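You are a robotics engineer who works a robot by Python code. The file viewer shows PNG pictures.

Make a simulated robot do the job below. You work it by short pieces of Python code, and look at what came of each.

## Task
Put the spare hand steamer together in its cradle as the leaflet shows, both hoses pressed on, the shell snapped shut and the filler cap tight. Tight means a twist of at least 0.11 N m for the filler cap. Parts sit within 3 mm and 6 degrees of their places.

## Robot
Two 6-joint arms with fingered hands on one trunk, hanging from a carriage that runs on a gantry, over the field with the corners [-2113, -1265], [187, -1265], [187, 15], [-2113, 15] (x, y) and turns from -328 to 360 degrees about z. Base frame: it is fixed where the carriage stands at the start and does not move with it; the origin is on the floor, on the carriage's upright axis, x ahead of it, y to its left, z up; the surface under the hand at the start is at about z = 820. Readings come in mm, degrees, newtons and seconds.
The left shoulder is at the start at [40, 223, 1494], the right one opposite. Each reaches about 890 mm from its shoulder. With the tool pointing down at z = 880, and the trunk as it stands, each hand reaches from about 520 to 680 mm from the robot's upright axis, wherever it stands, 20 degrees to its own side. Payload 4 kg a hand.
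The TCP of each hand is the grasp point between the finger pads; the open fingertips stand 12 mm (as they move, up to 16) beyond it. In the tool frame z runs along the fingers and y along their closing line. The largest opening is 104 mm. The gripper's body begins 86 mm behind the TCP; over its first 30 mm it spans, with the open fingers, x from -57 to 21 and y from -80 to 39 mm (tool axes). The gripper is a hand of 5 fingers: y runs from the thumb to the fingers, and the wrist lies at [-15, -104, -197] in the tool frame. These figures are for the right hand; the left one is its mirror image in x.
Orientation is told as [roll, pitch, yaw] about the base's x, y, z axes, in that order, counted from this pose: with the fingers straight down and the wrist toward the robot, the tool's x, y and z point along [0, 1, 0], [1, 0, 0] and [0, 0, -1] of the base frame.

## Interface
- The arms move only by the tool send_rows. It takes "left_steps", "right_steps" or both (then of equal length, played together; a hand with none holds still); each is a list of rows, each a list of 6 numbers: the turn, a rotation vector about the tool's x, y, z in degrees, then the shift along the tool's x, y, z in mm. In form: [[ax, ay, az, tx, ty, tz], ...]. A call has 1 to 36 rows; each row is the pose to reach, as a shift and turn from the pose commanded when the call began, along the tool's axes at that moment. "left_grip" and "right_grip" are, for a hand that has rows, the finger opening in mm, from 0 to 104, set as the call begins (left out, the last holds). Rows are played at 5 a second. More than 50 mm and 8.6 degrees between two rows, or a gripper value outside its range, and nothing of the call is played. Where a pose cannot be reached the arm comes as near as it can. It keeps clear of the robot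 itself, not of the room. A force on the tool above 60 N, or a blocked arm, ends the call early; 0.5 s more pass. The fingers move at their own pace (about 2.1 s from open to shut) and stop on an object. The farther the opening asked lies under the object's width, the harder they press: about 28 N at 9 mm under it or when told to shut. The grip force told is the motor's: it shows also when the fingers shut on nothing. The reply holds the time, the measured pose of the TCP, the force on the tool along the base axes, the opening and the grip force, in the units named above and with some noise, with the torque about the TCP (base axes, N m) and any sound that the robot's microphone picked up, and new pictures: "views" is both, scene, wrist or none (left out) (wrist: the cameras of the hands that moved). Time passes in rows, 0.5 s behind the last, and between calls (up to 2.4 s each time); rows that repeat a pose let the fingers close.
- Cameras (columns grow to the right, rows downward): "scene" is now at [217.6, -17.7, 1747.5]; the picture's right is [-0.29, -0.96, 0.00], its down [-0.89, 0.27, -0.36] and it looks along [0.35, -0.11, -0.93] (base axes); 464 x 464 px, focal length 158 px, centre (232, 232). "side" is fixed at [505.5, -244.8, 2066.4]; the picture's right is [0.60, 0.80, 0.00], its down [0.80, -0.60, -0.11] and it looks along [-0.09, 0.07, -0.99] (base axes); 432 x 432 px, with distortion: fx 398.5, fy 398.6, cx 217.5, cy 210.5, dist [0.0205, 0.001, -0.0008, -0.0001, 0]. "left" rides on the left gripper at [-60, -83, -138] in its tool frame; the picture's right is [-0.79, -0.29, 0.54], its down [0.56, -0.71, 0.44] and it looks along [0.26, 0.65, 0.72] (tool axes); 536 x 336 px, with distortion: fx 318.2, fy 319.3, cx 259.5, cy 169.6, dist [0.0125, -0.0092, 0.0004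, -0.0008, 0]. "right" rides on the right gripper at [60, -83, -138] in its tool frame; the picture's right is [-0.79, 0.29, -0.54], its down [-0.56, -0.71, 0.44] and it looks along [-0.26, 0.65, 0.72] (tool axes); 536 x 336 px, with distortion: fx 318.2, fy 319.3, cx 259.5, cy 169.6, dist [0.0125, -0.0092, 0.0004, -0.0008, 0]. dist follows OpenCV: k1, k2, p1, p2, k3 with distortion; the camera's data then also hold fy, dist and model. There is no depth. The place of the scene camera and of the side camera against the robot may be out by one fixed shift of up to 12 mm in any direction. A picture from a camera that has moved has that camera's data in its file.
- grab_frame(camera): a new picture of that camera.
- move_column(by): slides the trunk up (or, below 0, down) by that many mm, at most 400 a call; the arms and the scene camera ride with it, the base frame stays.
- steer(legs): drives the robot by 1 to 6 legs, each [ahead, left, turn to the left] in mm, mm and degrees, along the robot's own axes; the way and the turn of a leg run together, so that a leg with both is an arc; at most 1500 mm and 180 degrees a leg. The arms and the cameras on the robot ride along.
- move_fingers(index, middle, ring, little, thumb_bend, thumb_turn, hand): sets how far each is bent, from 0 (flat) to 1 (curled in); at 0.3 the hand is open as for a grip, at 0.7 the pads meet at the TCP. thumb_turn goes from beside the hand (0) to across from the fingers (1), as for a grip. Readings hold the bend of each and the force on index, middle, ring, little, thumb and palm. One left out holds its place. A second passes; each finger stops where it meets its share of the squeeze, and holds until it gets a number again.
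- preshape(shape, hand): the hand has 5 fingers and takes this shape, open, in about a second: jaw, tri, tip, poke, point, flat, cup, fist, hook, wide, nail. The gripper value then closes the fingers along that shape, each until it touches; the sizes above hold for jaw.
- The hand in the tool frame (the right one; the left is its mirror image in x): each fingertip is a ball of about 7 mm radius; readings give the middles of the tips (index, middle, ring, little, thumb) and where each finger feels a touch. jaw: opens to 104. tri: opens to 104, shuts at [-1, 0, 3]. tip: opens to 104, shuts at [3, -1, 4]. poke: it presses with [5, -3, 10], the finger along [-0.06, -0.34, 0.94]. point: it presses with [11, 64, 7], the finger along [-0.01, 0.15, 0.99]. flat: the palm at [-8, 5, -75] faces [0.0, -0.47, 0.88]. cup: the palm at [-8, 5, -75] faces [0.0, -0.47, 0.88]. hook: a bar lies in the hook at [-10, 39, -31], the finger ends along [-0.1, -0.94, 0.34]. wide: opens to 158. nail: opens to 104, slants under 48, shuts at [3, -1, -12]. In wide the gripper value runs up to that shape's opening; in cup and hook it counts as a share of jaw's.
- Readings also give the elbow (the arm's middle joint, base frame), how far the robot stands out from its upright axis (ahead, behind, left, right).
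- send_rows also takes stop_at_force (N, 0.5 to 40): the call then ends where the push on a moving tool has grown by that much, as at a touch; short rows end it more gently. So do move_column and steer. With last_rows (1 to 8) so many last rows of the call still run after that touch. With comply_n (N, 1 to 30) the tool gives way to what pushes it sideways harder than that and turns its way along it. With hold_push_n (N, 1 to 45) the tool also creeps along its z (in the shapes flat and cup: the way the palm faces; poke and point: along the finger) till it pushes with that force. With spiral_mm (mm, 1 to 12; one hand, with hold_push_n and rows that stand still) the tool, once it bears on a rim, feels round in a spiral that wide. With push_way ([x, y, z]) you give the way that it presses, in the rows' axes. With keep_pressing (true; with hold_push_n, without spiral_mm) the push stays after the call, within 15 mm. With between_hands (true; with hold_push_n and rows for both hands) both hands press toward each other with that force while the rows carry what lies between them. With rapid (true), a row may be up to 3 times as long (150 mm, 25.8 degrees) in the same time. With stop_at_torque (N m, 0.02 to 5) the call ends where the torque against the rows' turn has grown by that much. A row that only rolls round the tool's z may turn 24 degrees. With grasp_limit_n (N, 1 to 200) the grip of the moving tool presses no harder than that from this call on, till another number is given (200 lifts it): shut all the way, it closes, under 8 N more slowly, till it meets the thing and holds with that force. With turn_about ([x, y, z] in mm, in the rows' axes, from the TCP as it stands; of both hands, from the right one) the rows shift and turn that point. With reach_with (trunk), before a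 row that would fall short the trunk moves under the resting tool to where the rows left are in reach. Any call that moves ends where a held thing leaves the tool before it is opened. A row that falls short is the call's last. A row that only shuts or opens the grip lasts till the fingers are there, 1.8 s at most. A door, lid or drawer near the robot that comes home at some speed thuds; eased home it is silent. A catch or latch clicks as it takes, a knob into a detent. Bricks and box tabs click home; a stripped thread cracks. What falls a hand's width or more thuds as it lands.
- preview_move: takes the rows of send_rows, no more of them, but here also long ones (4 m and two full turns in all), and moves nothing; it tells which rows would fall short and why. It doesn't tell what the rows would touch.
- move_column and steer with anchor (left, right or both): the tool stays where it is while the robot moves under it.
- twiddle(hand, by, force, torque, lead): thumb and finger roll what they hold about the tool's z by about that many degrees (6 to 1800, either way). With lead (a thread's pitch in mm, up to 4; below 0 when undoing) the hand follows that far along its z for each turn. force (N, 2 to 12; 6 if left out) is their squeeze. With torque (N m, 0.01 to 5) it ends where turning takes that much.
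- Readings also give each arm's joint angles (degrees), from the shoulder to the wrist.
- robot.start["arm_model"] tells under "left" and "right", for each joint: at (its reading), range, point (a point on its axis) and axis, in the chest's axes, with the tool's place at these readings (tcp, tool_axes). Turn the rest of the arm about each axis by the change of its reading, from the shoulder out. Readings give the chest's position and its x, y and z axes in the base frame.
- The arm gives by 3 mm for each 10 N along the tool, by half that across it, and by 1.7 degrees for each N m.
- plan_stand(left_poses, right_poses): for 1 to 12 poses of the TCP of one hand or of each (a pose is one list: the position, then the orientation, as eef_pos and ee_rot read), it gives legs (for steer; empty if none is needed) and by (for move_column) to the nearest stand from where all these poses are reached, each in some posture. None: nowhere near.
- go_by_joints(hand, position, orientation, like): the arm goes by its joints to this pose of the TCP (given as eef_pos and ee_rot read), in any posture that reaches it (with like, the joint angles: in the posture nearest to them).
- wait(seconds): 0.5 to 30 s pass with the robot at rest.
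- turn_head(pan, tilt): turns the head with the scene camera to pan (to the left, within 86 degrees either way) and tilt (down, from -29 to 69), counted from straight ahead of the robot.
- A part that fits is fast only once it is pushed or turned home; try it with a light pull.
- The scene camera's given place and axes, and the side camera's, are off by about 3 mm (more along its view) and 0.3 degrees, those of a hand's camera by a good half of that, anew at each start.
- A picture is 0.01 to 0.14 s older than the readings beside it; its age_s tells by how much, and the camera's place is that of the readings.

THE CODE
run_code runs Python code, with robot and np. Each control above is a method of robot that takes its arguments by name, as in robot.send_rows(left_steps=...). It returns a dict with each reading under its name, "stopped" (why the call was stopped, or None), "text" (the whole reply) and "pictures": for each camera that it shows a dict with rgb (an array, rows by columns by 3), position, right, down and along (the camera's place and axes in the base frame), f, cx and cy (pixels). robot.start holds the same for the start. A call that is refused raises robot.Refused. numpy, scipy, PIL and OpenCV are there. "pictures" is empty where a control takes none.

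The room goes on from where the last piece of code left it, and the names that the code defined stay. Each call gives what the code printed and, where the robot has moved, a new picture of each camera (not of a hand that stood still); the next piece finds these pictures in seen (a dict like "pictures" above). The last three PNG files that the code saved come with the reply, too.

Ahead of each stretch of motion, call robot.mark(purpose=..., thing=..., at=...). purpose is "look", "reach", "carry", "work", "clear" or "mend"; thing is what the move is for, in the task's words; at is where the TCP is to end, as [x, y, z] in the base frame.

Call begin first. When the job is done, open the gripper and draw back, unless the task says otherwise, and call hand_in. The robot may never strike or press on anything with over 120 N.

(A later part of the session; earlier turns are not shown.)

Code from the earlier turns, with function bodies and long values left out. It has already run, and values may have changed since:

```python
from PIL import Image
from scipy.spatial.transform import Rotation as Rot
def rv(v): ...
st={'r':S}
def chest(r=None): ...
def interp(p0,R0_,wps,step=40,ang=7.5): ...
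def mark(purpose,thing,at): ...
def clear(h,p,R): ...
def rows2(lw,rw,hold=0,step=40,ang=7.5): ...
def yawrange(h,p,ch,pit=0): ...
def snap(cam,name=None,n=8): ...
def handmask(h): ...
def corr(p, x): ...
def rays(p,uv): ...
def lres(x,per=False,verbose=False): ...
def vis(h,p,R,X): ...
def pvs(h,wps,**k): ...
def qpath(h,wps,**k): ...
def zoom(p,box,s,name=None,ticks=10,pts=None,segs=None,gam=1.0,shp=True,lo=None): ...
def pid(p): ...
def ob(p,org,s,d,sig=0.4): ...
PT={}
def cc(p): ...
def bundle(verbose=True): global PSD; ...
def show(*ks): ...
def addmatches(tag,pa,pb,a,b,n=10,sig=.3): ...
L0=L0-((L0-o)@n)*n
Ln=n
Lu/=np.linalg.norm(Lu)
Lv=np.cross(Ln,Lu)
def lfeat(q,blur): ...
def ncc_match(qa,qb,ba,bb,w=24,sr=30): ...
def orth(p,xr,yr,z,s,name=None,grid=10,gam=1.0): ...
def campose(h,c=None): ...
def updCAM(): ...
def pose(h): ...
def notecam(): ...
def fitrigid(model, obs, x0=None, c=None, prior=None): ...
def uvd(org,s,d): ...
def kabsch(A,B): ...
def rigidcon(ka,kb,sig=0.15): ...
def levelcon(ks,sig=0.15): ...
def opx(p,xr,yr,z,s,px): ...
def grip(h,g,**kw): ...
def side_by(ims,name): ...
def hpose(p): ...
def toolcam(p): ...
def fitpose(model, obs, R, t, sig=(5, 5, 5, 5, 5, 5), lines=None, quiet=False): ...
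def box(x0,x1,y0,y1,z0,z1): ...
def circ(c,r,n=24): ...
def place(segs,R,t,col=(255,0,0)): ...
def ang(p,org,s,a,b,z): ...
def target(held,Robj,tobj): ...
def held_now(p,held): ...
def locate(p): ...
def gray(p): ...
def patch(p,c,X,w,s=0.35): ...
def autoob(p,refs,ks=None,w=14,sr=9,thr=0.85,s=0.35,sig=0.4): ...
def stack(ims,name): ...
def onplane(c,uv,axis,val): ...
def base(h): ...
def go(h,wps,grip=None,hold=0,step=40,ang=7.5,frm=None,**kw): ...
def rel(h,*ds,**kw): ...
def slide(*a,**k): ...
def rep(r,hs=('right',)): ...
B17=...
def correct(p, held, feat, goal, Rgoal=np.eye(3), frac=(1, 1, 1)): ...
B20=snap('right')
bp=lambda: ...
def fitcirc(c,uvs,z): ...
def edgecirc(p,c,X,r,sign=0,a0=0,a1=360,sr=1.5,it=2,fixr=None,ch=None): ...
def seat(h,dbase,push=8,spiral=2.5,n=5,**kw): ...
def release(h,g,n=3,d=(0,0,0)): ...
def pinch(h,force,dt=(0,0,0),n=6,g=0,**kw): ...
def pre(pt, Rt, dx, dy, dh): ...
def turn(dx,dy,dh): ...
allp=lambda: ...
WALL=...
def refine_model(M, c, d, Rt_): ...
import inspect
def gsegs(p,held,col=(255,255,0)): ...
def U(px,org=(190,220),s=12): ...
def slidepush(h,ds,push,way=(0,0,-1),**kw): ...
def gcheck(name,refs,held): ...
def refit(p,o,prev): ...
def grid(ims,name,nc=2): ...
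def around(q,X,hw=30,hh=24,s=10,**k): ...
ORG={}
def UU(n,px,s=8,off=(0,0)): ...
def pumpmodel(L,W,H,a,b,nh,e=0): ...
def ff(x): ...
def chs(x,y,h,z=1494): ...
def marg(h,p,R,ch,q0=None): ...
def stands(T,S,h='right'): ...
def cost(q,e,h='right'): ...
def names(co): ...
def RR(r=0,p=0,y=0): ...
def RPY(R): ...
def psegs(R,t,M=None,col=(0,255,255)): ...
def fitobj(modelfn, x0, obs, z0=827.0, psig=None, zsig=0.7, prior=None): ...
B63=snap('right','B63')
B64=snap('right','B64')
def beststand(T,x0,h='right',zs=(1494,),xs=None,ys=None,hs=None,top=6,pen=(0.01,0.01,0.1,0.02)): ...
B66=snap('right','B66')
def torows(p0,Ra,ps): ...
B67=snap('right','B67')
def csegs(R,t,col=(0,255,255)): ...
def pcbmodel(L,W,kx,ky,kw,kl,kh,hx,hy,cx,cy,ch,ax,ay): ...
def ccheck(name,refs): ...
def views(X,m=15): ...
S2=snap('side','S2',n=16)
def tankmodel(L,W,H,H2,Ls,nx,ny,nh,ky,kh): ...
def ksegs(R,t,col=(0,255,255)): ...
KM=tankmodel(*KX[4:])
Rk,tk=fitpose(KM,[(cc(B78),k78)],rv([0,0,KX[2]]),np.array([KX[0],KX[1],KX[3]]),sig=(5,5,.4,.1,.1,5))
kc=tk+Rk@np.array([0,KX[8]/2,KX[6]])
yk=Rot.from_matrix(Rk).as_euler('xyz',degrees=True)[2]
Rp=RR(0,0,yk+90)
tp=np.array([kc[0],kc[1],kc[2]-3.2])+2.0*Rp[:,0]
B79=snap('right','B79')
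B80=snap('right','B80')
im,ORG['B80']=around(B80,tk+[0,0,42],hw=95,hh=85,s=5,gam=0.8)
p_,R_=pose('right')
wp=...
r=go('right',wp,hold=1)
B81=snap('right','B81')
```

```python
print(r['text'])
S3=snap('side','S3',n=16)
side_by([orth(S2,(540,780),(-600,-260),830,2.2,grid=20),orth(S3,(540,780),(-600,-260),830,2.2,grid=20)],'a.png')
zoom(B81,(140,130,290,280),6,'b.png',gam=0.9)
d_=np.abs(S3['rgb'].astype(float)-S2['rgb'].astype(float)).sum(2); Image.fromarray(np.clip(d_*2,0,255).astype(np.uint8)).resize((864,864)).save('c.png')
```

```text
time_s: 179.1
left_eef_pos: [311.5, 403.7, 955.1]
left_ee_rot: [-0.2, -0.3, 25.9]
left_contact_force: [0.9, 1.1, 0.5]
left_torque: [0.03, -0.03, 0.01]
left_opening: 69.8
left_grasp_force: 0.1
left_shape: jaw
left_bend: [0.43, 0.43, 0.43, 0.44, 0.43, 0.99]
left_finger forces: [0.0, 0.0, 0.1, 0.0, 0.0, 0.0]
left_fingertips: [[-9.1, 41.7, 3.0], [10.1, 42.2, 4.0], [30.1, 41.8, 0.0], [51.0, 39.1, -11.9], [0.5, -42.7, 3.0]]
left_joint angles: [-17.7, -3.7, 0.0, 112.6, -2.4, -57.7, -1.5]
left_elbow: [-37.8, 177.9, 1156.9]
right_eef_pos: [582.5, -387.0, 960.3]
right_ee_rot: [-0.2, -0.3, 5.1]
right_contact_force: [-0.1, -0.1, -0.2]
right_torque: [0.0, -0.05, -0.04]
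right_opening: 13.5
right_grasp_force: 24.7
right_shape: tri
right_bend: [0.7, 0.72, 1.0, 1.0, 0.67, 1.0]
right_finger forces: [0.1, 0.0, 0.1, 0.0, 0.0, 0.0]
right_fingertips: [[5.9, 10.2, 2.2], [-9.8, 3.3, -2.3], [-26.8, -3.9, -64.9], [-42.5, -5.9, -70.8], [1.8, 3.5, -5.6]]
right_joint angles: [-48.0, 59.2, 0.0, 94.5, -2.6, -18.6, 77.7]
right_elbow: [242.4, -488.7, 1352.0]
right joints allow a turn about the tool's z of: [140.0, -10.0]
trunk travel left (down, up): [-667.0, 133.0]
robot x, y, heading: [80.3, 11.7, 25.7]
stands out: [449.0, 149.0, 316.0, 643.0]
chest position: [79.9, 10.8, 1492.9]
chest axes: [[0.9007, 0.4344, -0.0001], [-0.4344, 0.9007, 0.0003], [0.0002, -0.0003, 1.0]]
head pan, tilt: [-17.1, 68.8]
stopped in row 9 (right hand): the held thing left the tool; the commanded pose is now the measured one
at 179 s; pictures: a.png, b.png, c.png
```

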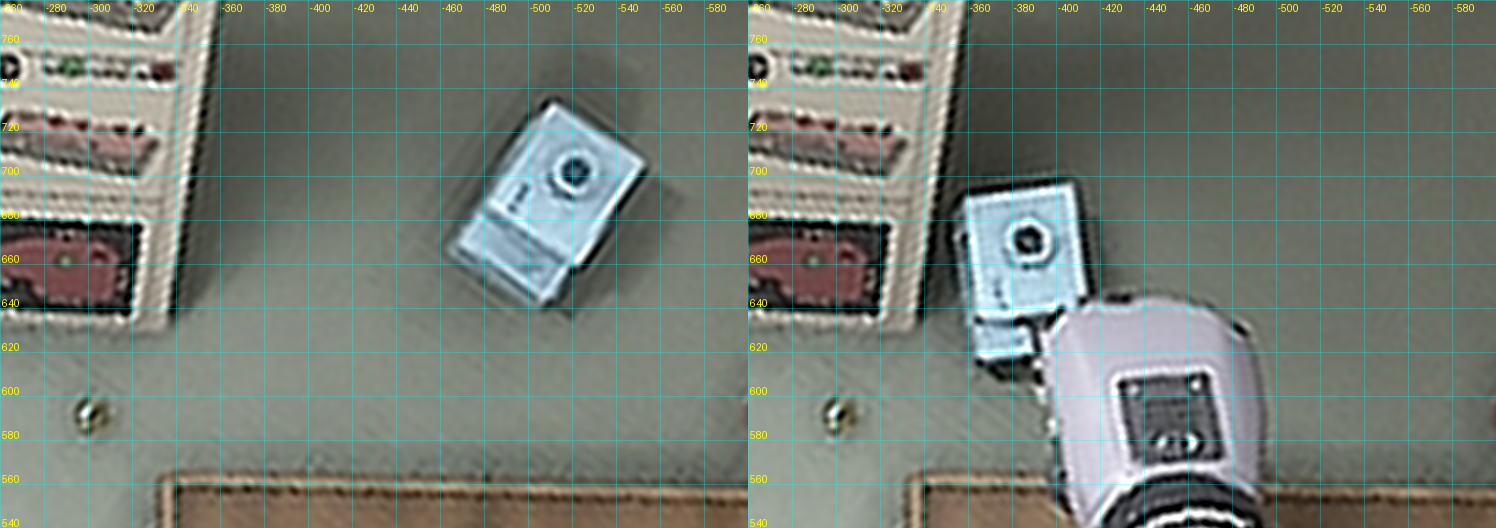

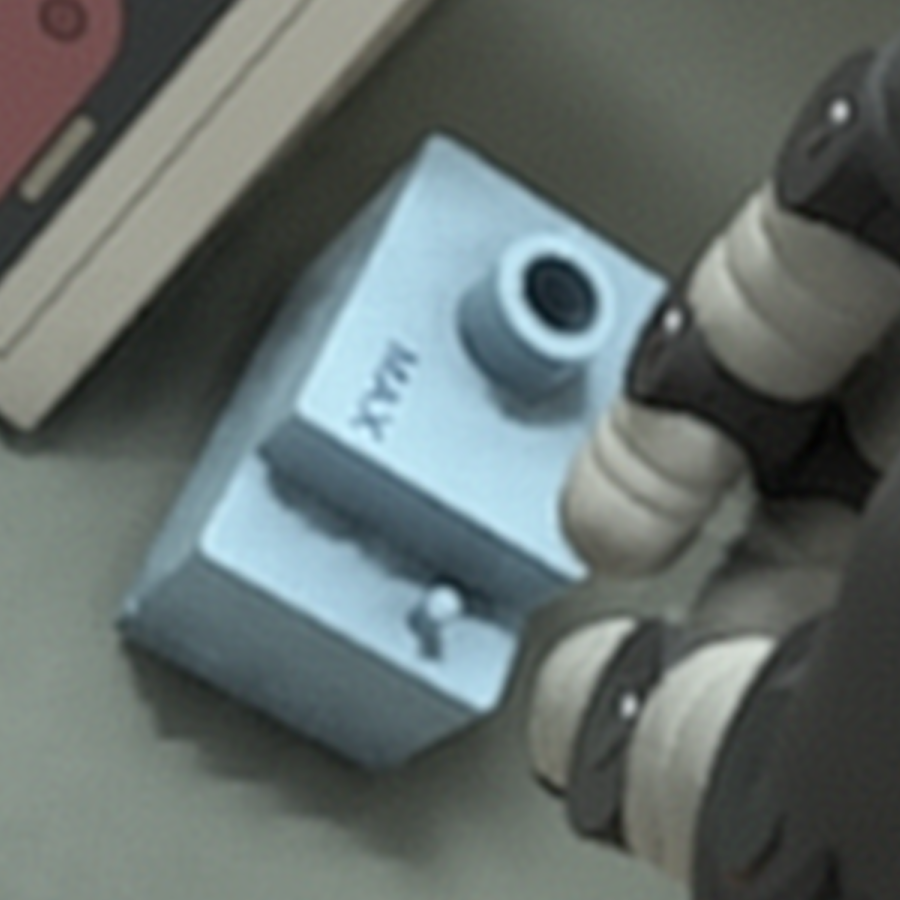

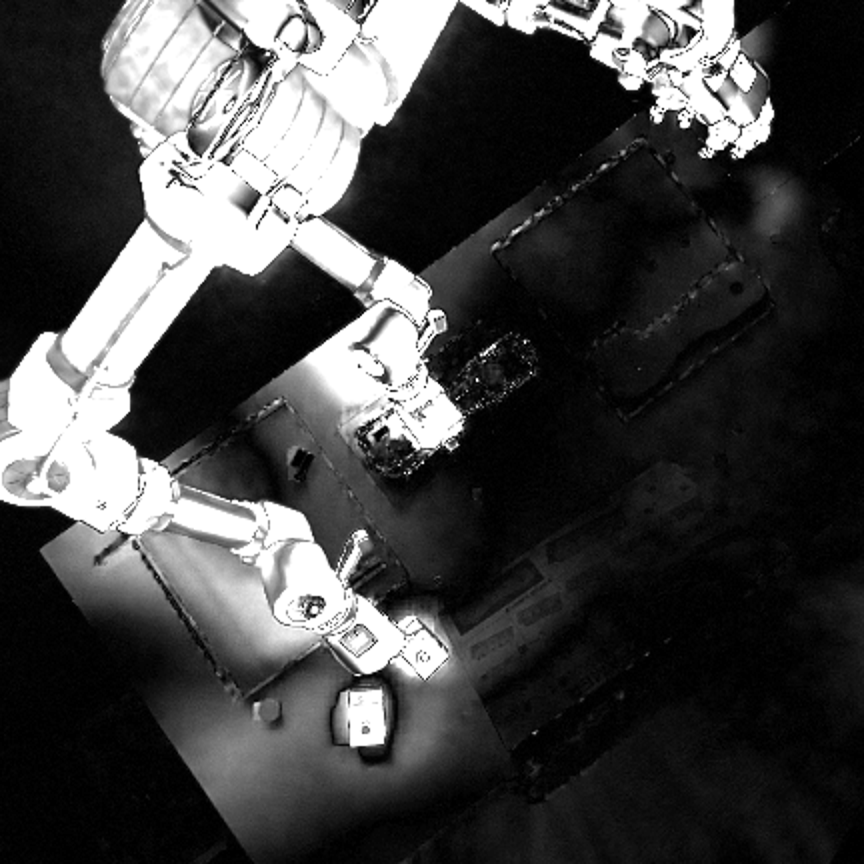

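```python
ORG['B81']=(140,130)
k81={k:UU('B81',v,6) for k,v in {'uTN':(433,127),'uHN':(293,415),'sN':(255,455),'sHN':(194,551),'sHF':(488,717),'uHF':(590,577),'bHN':(110,625),'bHF':(378,775),'k1':(557,293),'n1':(445,603)}.items()}
Rk,tk=fitpose(KM,[(cc(B81),k81)],rv([0,0,-83]),np.array([652,-381,822.]),sig=(10,10,.7,.3,.3,10))
yk=Rot.from_matrix(Rk).as_euler('xyz',degrees=True)[2]; print(tk,yk); Rk=rv([0,0,yk])
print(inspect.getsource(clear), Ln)
Rg=RR(20,0,0); tg=np.array([0,2.0,52-15+3.3])
HB=[((0,-38,3),7),((0,-47,-20),10),((5,-56,-50),14),((10,-58,-85),22),((21,-80,-86),0),((21,-80,-116),0),((60,-83,-138),25),((-15,-104,-197),50),((9,38,3),7),((10,52,-20),10)]
def leafdist(p,R):
    out=[]
    for c,rad in HB:
        X=p+R@np.array(c,float)-L0; u=np.clip(X@Lu,-3,423); v=np.clip(X@Lv,-3,300)
        out.append(round(np.linalg.norm(X-u*Lu-v*Lv)-rad))
    return out
pp=tk+Rk@tg; Rp=Rk@Rg; print(pp,RPY(Rp),leafdist(pp,Rp),leafdist(pp+[0,0,50],Rp))
KG=np.array([392.6,-32.7,850.])
T6={'pick':(pp,Rp),'over':(pp+[-15,0,55],Rp),'place':(KG+tg,Rg),'high':(KG+tg+[0,0,55],Rg)}
stands(T6,[(80,11,25.7)])
beststand(T6,(80,11,25.7,1494),xs=(-30,20,80),ys=(10,),hs=(26,33,40),top=5)
```

```text
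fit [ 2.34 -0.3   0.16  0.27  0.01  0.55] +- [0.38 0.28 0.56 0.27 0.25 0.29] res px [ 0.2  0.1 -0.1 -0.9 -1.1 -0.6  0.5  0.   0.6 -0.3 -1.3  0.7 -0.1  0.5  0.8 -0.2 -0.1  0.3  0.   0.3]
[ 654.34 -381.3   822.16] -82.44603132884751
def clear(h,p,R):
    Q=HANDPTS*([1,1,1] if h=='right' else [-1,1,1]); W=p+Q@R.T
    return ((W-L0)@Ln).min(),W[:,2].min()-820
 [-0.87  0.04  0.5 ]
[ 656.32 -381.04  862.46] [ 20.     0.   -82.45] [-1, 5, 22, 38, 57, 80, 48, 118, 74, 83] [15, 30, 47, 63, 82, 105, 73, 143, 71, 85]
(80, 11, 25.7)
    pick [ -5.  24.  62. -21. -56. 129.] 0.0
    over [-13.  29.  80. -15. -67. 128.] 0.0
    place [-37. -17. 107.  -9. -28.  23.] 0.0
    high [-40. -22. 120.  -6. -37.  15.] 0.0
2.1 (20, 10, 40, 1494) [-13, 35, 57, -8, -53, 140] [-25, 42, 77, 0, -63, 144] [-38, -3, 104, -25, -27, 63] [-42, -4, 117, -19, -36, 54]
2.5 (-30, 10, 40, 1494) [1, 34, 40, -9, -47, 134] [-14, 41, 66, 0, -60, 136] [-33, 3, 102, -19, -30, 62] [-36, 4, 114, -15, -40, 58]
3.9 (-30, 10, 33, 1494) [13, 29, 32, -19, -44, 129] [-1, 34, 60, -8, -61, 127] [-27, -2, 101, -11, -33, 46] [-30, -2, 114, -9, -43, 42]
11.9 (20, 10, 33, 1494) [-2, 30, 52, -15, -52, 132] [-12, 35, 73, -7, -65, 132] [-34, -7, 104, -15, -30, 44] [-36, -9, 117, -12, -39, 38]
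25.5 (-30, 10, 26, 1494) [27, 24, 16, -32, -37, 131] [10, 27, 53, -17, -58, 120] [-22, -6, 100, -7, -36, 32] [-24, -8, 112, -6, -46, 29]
at 179 s; pictures: none, as the robot has not moved
```

```python
E=[L0+420*Lu+v*Lv for v in (0,150)]; E2=[L0+423*Lu+v*Lv for v in (0,150)]
zoom(cc(B81),(110,60,290,270),5,'a.png',gam=0.8,segs=[(E,(255,0,0)),(E2,(0,255,0)),([L0+420*Lu,L0+350*Lu],(255,0,0))]+ksegs(Rk,tk))
print(np.array(E).round(1))
Rg=RR(22,0,0); tg=np.array([1.5,-2.0,52-15+3.3])
HB=[((0,-35,3),7),((0,-44,-20),10),((5,-54,-50),14),((10,-58,-85),22),((21,-80,-86),0),((21,-80,-116),0),((60,-83,-138),25),((-15,-104,-197),50)]
pp=tk+Rk@tg; Rp=Rk@Rg; print(pp,[leafdist(pp+[-0.3*z,0,z],Rp) for z in (0,10,20,35)])
```

```text
[[ 628.8 -334.   825.2]
 [ 703.5 -337.9  955.3]]
[ 652.55 -383.05  862.46] [[3, 9, 26, 43, 63, 86, 56, 125], [5, 16, 34, 51, 71, 94, 63, 133], [11, 24, 42, 59, 78, 102, 71, 140], [21, 35, 53, 70, 89, 113, 82, 152]]
at 179 s; pictures: a.png
```

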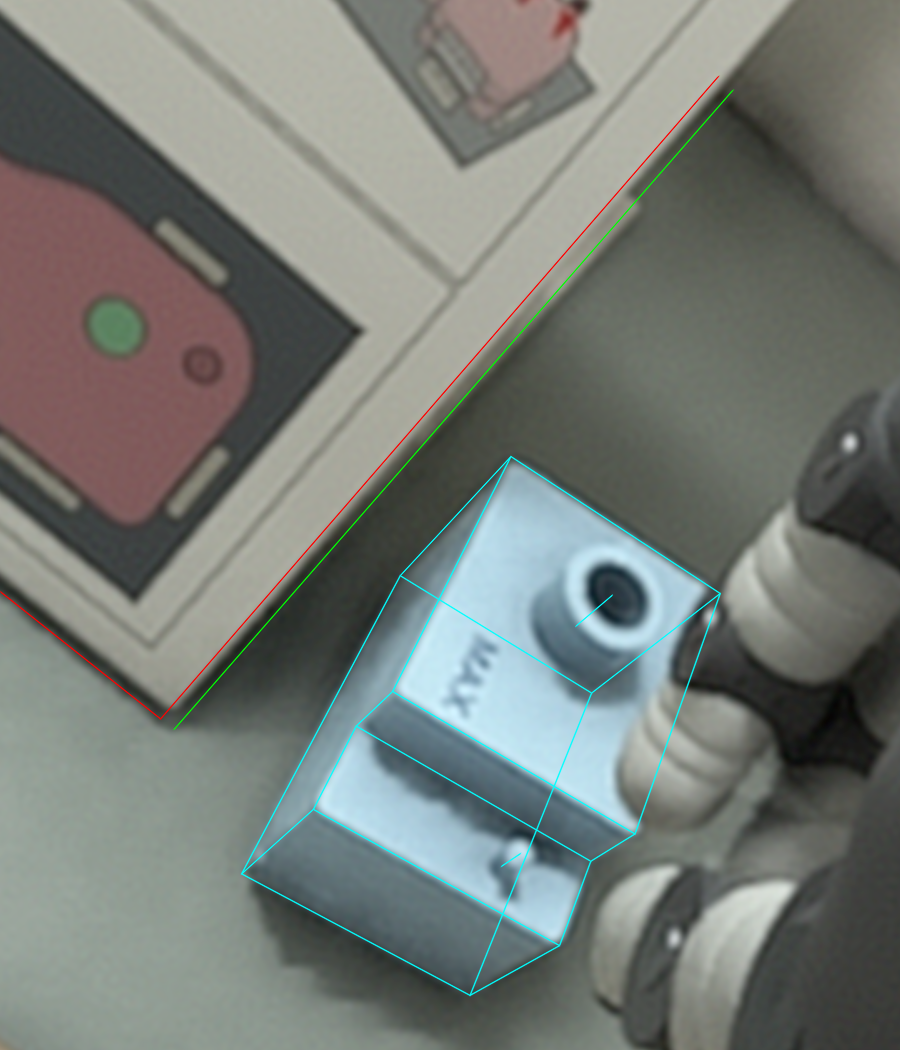

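```python
mark('mend','water tank',list(map(float,pp.round())))
wp=[(pp+[-20,0,60],Rp),(pp+[-9,0,32],Rp,15)]
p_,R_=pose('right')
print([min(leafdist(p,R)) for p,R in interp(p_,R_,wp)]); print(pvs('right',wp))
r=go('right',wp,grip=60,hold=1,grasp_limit_n=200)
B82=snap('right','B82')
im,ORG['B82']=around(B82,tk+[0,0,38],hw=95,hh=80,s=5,gam=0.8,segs=ksegs(Rk,tk)+[(E,(255,0,0))]); im.save('a.png'); print(ORG['B82'],hpose(B82)[0],pp+[-9,0,32])
```

```text
[132, 125, 117, 109, 101, 93, 84, 76, 67, 58, 49, 41, 33, 25, 18]
every row is in reach
right t 183.0 p [642.6, -383.0, 894.4] rot [21.8, -0.1, -82.5] F [-0.5, 0.4, 0.0] T [0.02, 0.01, -0.04] open 58.3 gf 0.1 ff [0.0, 0.0, 0.0, 0.1, 0.0, 0.1]
(np.int64(125), np.int64(176)) [ 642.69 -382.65  895.98] [ 643.55 -383.05  894.46]
at 183 s; pictures: scene, right, side, a.png
```

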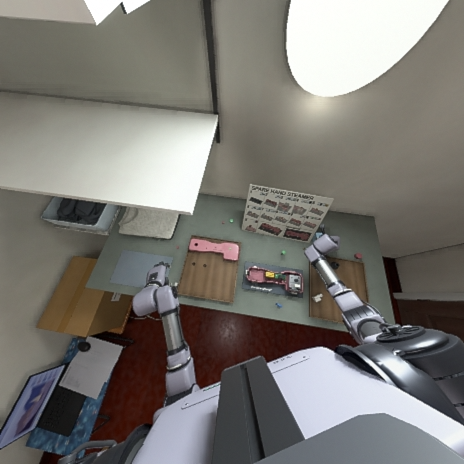

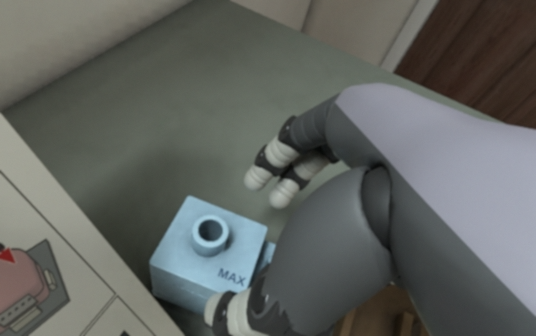

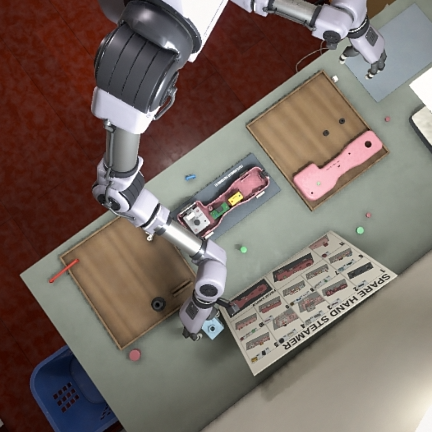

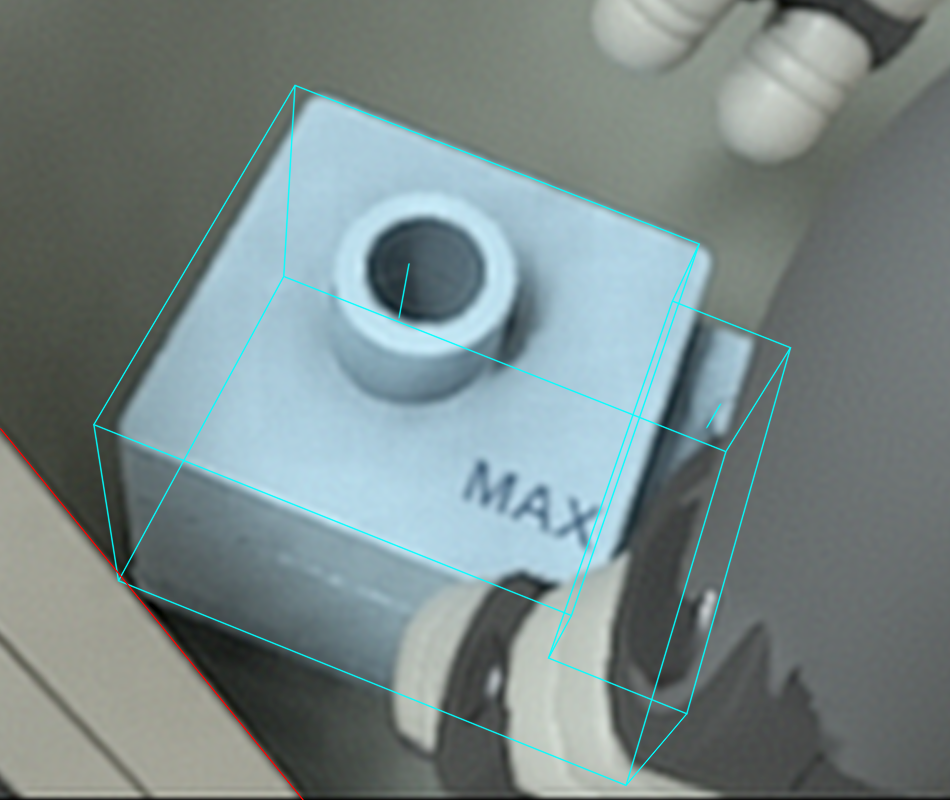

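```python
k82={k:UU('B82',v,5) for k,v in {'uTF':(315,91),'uHF':(717,250),'uTN':(114,425),'k1':(426,272),'bTN':(132,585)}.items()}
Rk,tk=fitpose(KM,[(cc(B82),k82)],Rk,tk,sig=(5,5,.7,.1,.1,2)); print(tk)
pp=tk+Rk@tg; Rp=Rk@Rg
r=go('right',[(pp+[-3,0,14],Rp),(pp,Rp)],step=16,stop_at_force=4)
B83=snap('right','B83')
im,ORG['B83']=around(B83,tk+[0,0,38],hw=95,hh=85,s=5,gam=0.8,segs=ksegs(Rk,tk)+[(E,(255,0,0))]); im.save('a.png'); print(ORG['B83'],hpose(B83)[0],pp)
```

```text
fit [-2.21 -0.31 -0.11  0.03  0.01 -0.58] +- [0.17 0.26 0.48 0.1  0.1  0.25] res px [-0.2 -0.2 -0.1  0.4 -0.3  0.6  0.4 -0.5  0.3 -0.3]
[ 652.13 -381.62  822.05]
right t 184.8 p [649.5, -382.9, 862.3] rot [21.9, 0.1, -82.9] F [-0.2, -0.3, -0.3] T [0.03, 0.02, 0.01] open 58.3 gf 0.0 ff [0.0, 0.0, 0.0, 0.0, 0.0, 0.1]
(np.int64(146), np.int64(156)) [ 649.4  -383.15  864.01] [ 650.33 -383.37  862.35]
at 185 s; pictures: scene, right, side, a.png
```

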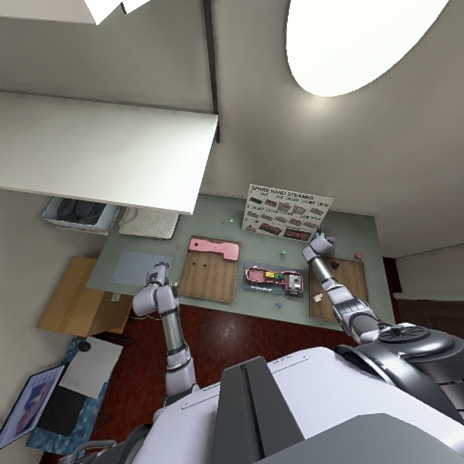

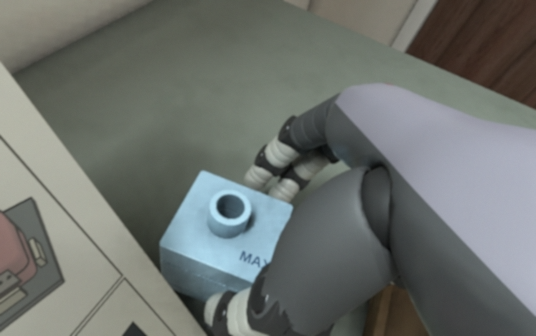

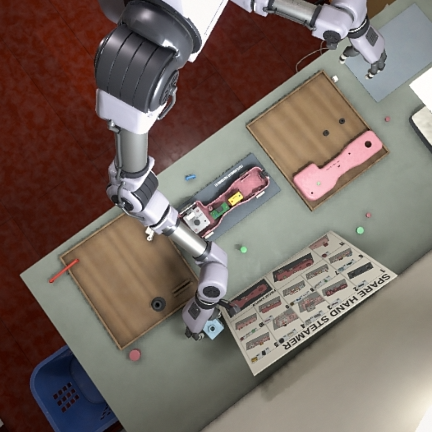

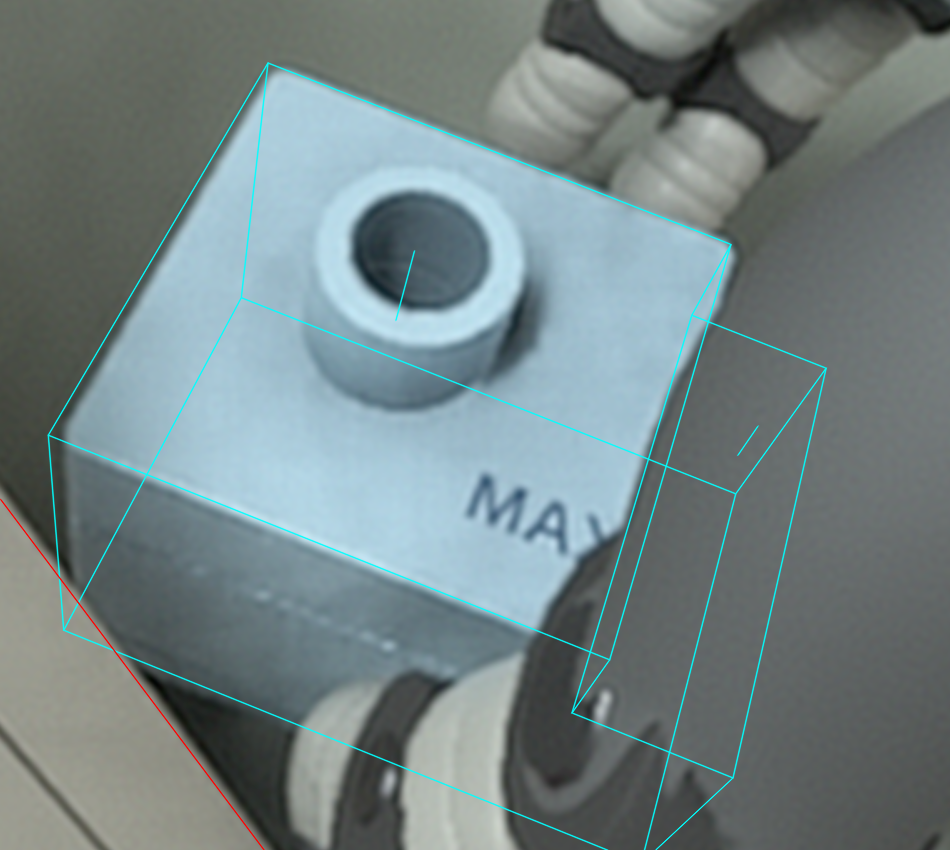

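```python
r=pinch('right',18,dt=(0,-1.3,1.5),n=5); print(r['right_touch'])
B84=snap('right','B84')
mark('carry','water tank',[392.6,-35,890])
p_,R_=pose('right')
r=go('right',[(p_+[-2,-1,10],R_,6),(p_+[-15,-3,35],R_,15)],hold=2)
print(r['right_touch'],r['right_fingertips'],r.get('right_mean force'))
B85=snap('right','B85')
side_by([zoom(B84,(150,160,310,330),4,gam=0.8),zoom(B85,(150,160,310,330),4,gam=0.8)],'a.png')
```

```text
right t 186.3 p [649.8, -381.4, 861.1] rot [21.9, 0.1, -82.9] F [0.5, -0.7, -0.3] T [0.01, 0.0, 0.05] open 42.0 gf 17.8 ff [8.3, 7.9, 0.1, 0.0, 15.9, 0.0]
  tips [[8.7, 29.2, 4.1], [-9.9, 29.3, 4.8], [-25.7, -7.0, -58.4], [-41.5, -10.1, -64.7], [0.9, -28.7, 3.5]]
[[8.1, 23.9, 4.0], [-11.0, 24.3, 4.7], None, None, [0.2, -24.0, 3.4]]
right t 187.8 p [634.2, -385.6, 894.5] rot [21.9, 0.0, -82.9] F [-0.5, 0.1, -0.2] T [-0.01, 0.01, -0.02] open 40.9 gf 18.2 ff [8.7, 7.9, 0.1, 0.0, 16.6, 0.0]
[[8.1, 24.4, 3.8], [-10.1, 24.2, 4.3], None, None, [0.4, -23.9, 3.0]] [[8.1, 27.8, 3.6], [-10.4, 27.8, 4.4], [-26.7, -4.0, -65.2], [-42.3, -7.9, -69.6], [1.7, -28.4, 2.9]] [0.08, 0.28, -0.34]
at 188 s; pictures: scene, right, side, a.png
```

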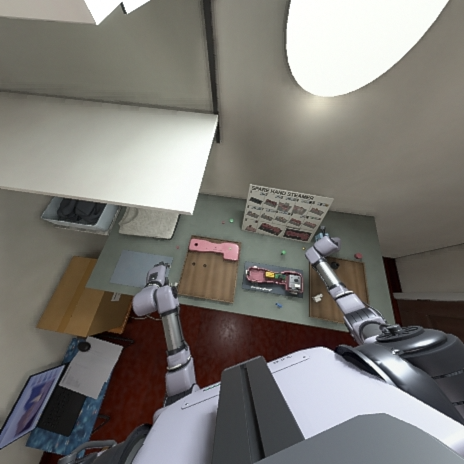

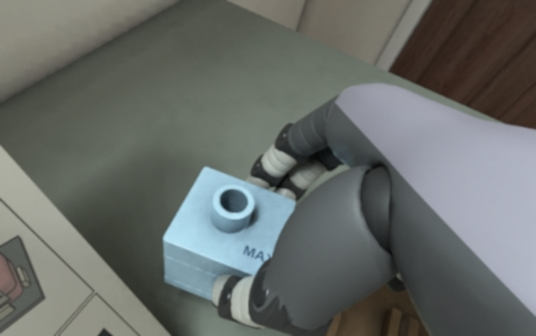

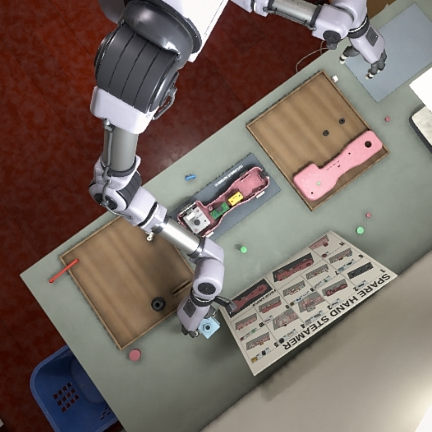

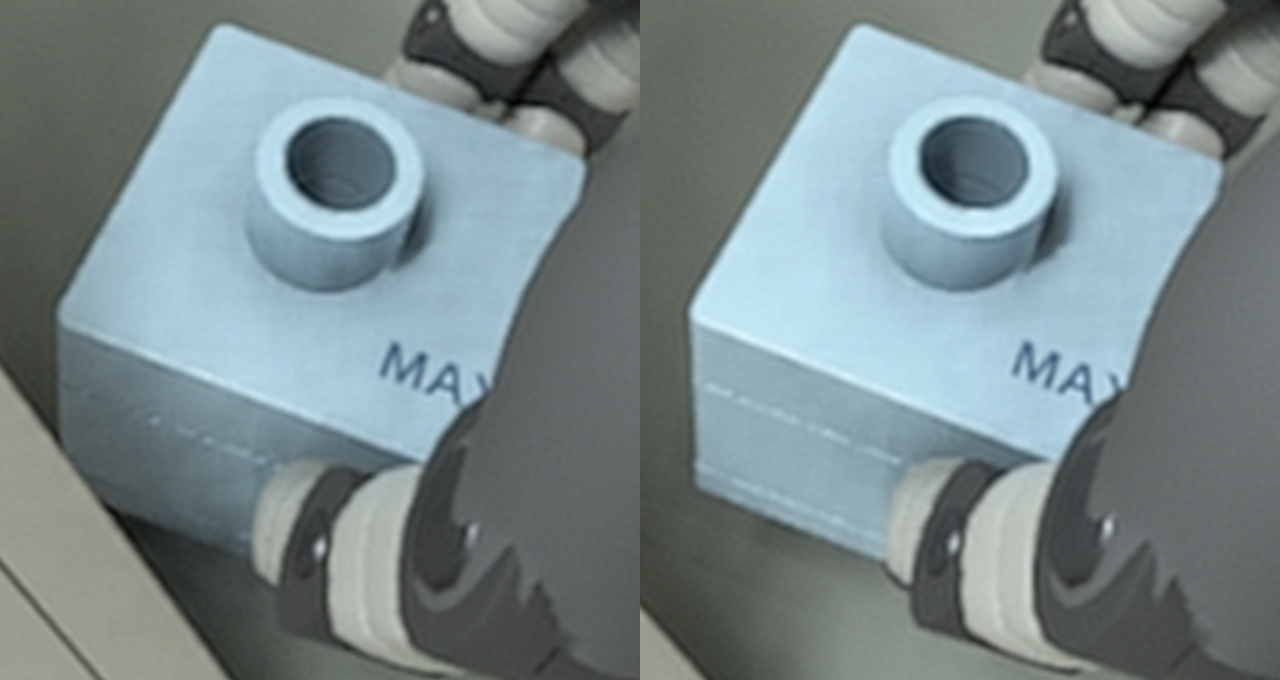

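```python
c_=chest()[0]; dx,dy,dh=-15-c_[0],10-c_[1],40-st['r']['robot x, y, heading'][2]
pt,Rt=pre(KG+tg+[0,0,62],Rg,dx,dy,dh); print(pt,RPY(Rt))
wp=[(np.array([590,-372,945.]),rv([0,0,-78])@Rg,25),(pt,Rt,30)]
p_,R_=pose('right'); print([min(leafdist(p,R)) for p,R in interp(p_,R_,wp)]); print(pvs('right',wp))
r=go('right',wp,hold=0,ang=6.5)
print(r['right_touch'])
if not r['stopped']:
    r=turn(dx,dy,dh)
    print(r['right_touch'])
B86=snap('right','B86')
side_by([zoom(B85,(150,160,310,330),4,gam=0.8),zoom(B86,(150,160,310,330),4,gam=0.8)],'a.png')
```

```text
[ 465.28 -133.76  952.3 ] [ 22.    0.  -14.3]
[47, 68, 90, 107, 124, 141, 157, 174, 189, 205, 220, 234]
every row is in reach
right t 191.0 p [465.5, -134.0, 950.4] rot [22.1, 0.0, -14.2] F [0.1, 0.4, -0.3] T [0.0, 0.03, -0.03] open 40.2 gf 17.7 ff [8.3, 8.8, 0.0, 0.0, 17.1, 0.1]
[[8.6, 24.1, 3.1], [-10.8, 23.8, 3.6], None, None, [-0.3, -23.6, 3.3]]
right t 192.5 p [395.3, -47.5, 951.1] rot [22.2, 0.1, -0.1] F [-0.1, -0.1, 0.0] T [-0.02, 0.04, 0.01] open 40.9 gf 18.1 ff [8.9, 8.1, 0.0, 0.0, 16.8, 0.1]
left t 192.5 p [115.7, 436.0, 955.0] rot [-0.4, -0.2, 40.0] F [-0.4, -0.8, 0.1] T [0.01, 0.01, -0.03] open 69.8 gf 0.0 ff [0.0, 0.1, 0.0, 0.0, 0.0, 0.1]
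[-15.2, 0.3, 40.1] [-13.2, -1.6, 1494.1]
[[7.4, 24.0, 3.9], [-10.8, 24.2, 3.7], None, None, [0.8, -24.0, 2.7]]
at 192 s; pictures: scene, right, left, side, a.png
```

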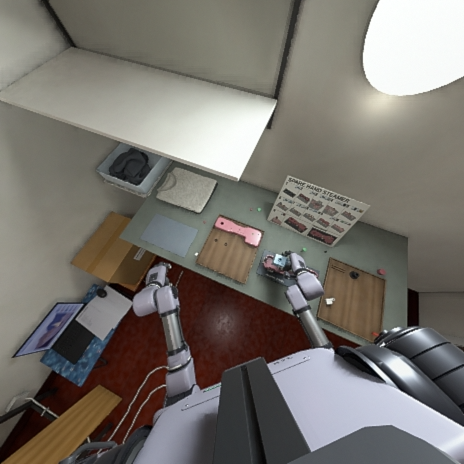

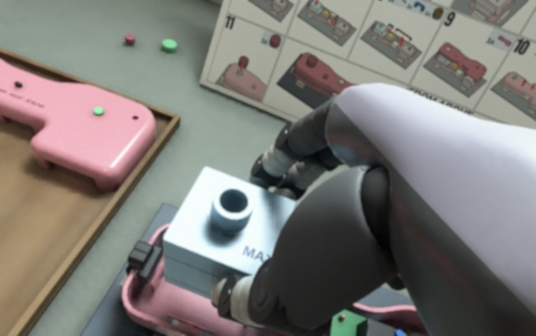

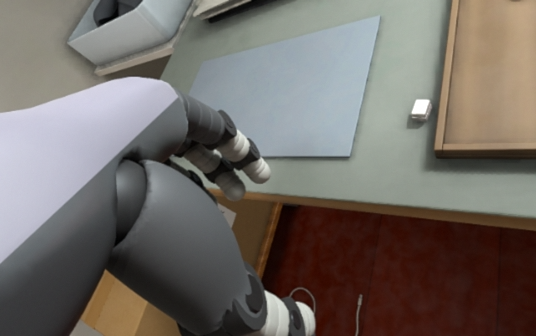

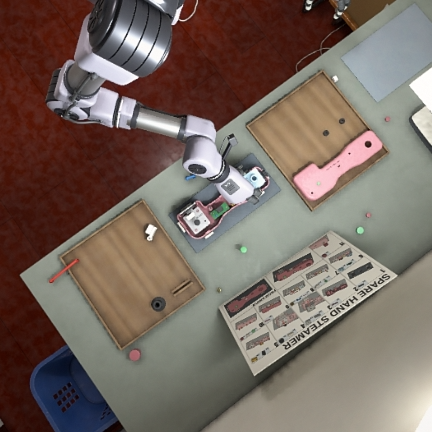

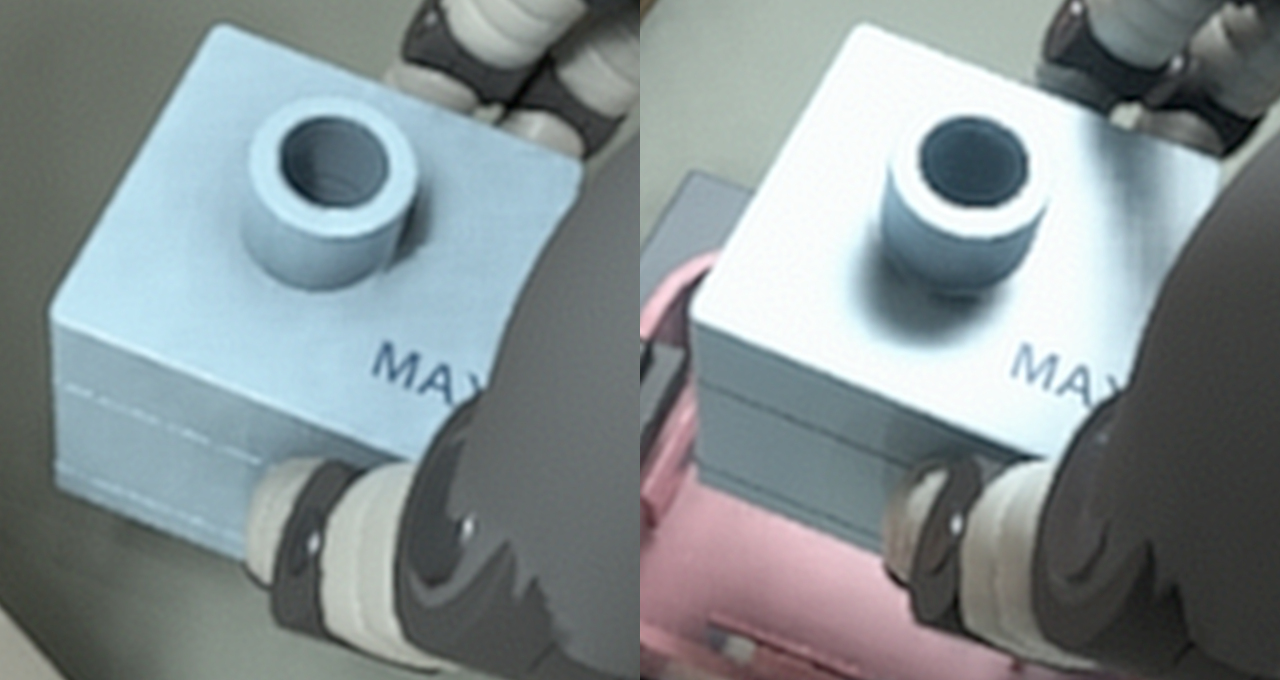

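```python
A13=snap('left','A13')
ORG['h']=(150,160)
k85={k:UU('h',v,4) for k,v in {'uTF':(218,20),'uTN':(48,311),'uHF':(590,160),'bTN':(56,490),'k1':(334,164)}.items()}
t_,R_=hpose(B84); H0=(R_.T@Rk,R_.T@(tk-t_))
KH=fitpose(KM,[(toolcam(B85),k85)],H0[0],H0[1],sig=(2,2,1.5,2,2,2))
v=correct(B86,KH,[0,0,0],KG+[0,0,24])
vv=v.copy(); vv[2]=-8
r=rel('right',vv,v,step=14,hold=1)
TRIBS=[([[379.5,4.8,862.3],[404.2,4.8,862.3]],(0,255,0)),([[380.5,-70.3,862],[404.5,-70.3,862]],(0,255,0)),([[366,-14,862],[366,-50,862]],(0,255,0)),([[419.3,-14,862],[419.3,-50,862]],(0,255,0))]
B87=snap('right','B87'); Rq,tq=held_now(B87,KH); print(tq)
zoom(cc(B87),(90,140,330,336),4.5,'a.png',gam=0.7,segs=TRIBS+WALL+ksegs(Rq,tq)[:3],pts={k:PT[k] for k in PT if k.startswith(('c_','cr'))})
```

```text
fit [-0.6   0.05 -2.37  1.63 -1.43  0.58] +- [0.26 0.38 0.51 0.35 0.34 0.29] res px [-0.4  0.8 -0.5  0.3 -0.1  0.3  0.2 -0.7  1.  -0.9]
part point [393.71 -48.64 912.11] turn [ 1.14 -1.82  0.13] shift [ -2.35  15.16 -38.12]
right t 193.9 p [392.9, -32.5, 911.7] rot [23.3, -2.0, -0.1] F [0.0, -0.6, -0.2] T [0.02, 0.03, -0.03] open 40.9 gf 17.9 ff [8.8, 7.9, 0.1, 0.0, 16.7, 0.0]
[394.31 -32.71 872.84]
at 194 s; pictures: scene, right, side, a.png
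```

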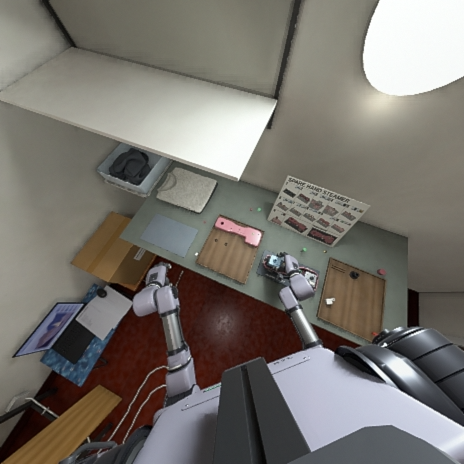

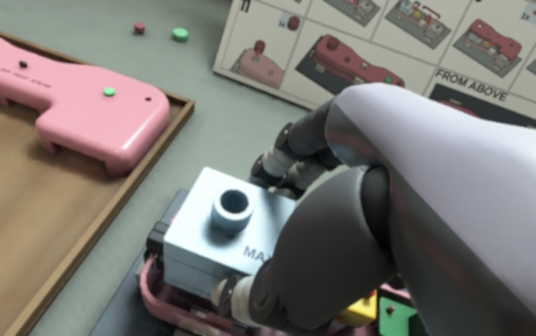

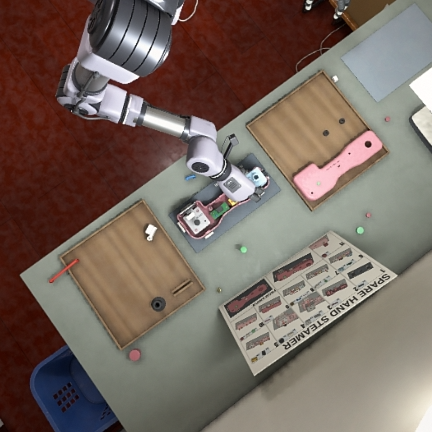

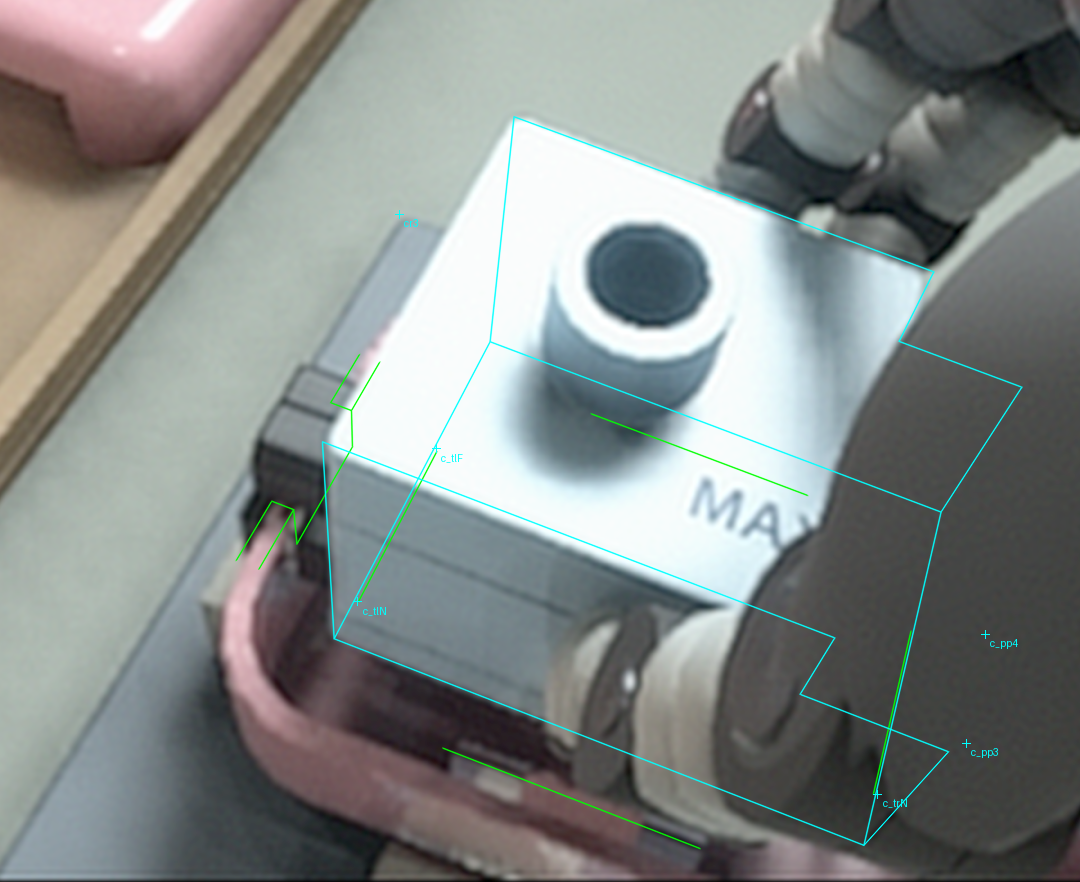

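```python
r=rel('right',(-1.3,-0.7,-6),(-1.3,-0.7,-16),(-1.3,-0.7,-27),stop_at_force=3.5)
print(r['right_touch'])
B88=snap('right','B88'); Rq,tq=held_now(B88,KH); print(tq,Rot.from_matrix(Rq).as_rotvec(degrees=True))
zoom(cc(B88),(90,140,330,336),4.5,'a.png',gam=0.7,segs=TRIBS+WALL+ksegs(Rq,tq)[:3],pts={k:PT[k] for k in PT if k.startswith(('c_','cr'))})
```

```text
STOPPED: stopped in row 3 (right hand): the force on the tool changed by as much as was asked; the commanded pose now l
right t 195.7 p [392.7, -34.7, 887.4] rot [23.3, -2.0, -0.1] F [-0.9, -0.2, -1.5] T [-0.04, -0.01, 0.0] open 40.8 gf 17.5 ff [8.7, 8.0, 0.1, 0.1, 16.6, 0.0]
[[8.5, 24.0, 4.2], [-10.1, 23.8, 3.9], None, None, [0.1, -23.9, 3.0]]
[391.98 -34.85 850.18] [-0.02 -0.12 -0.12]
at 196 s; pictures: scene, right, side, a.png
```

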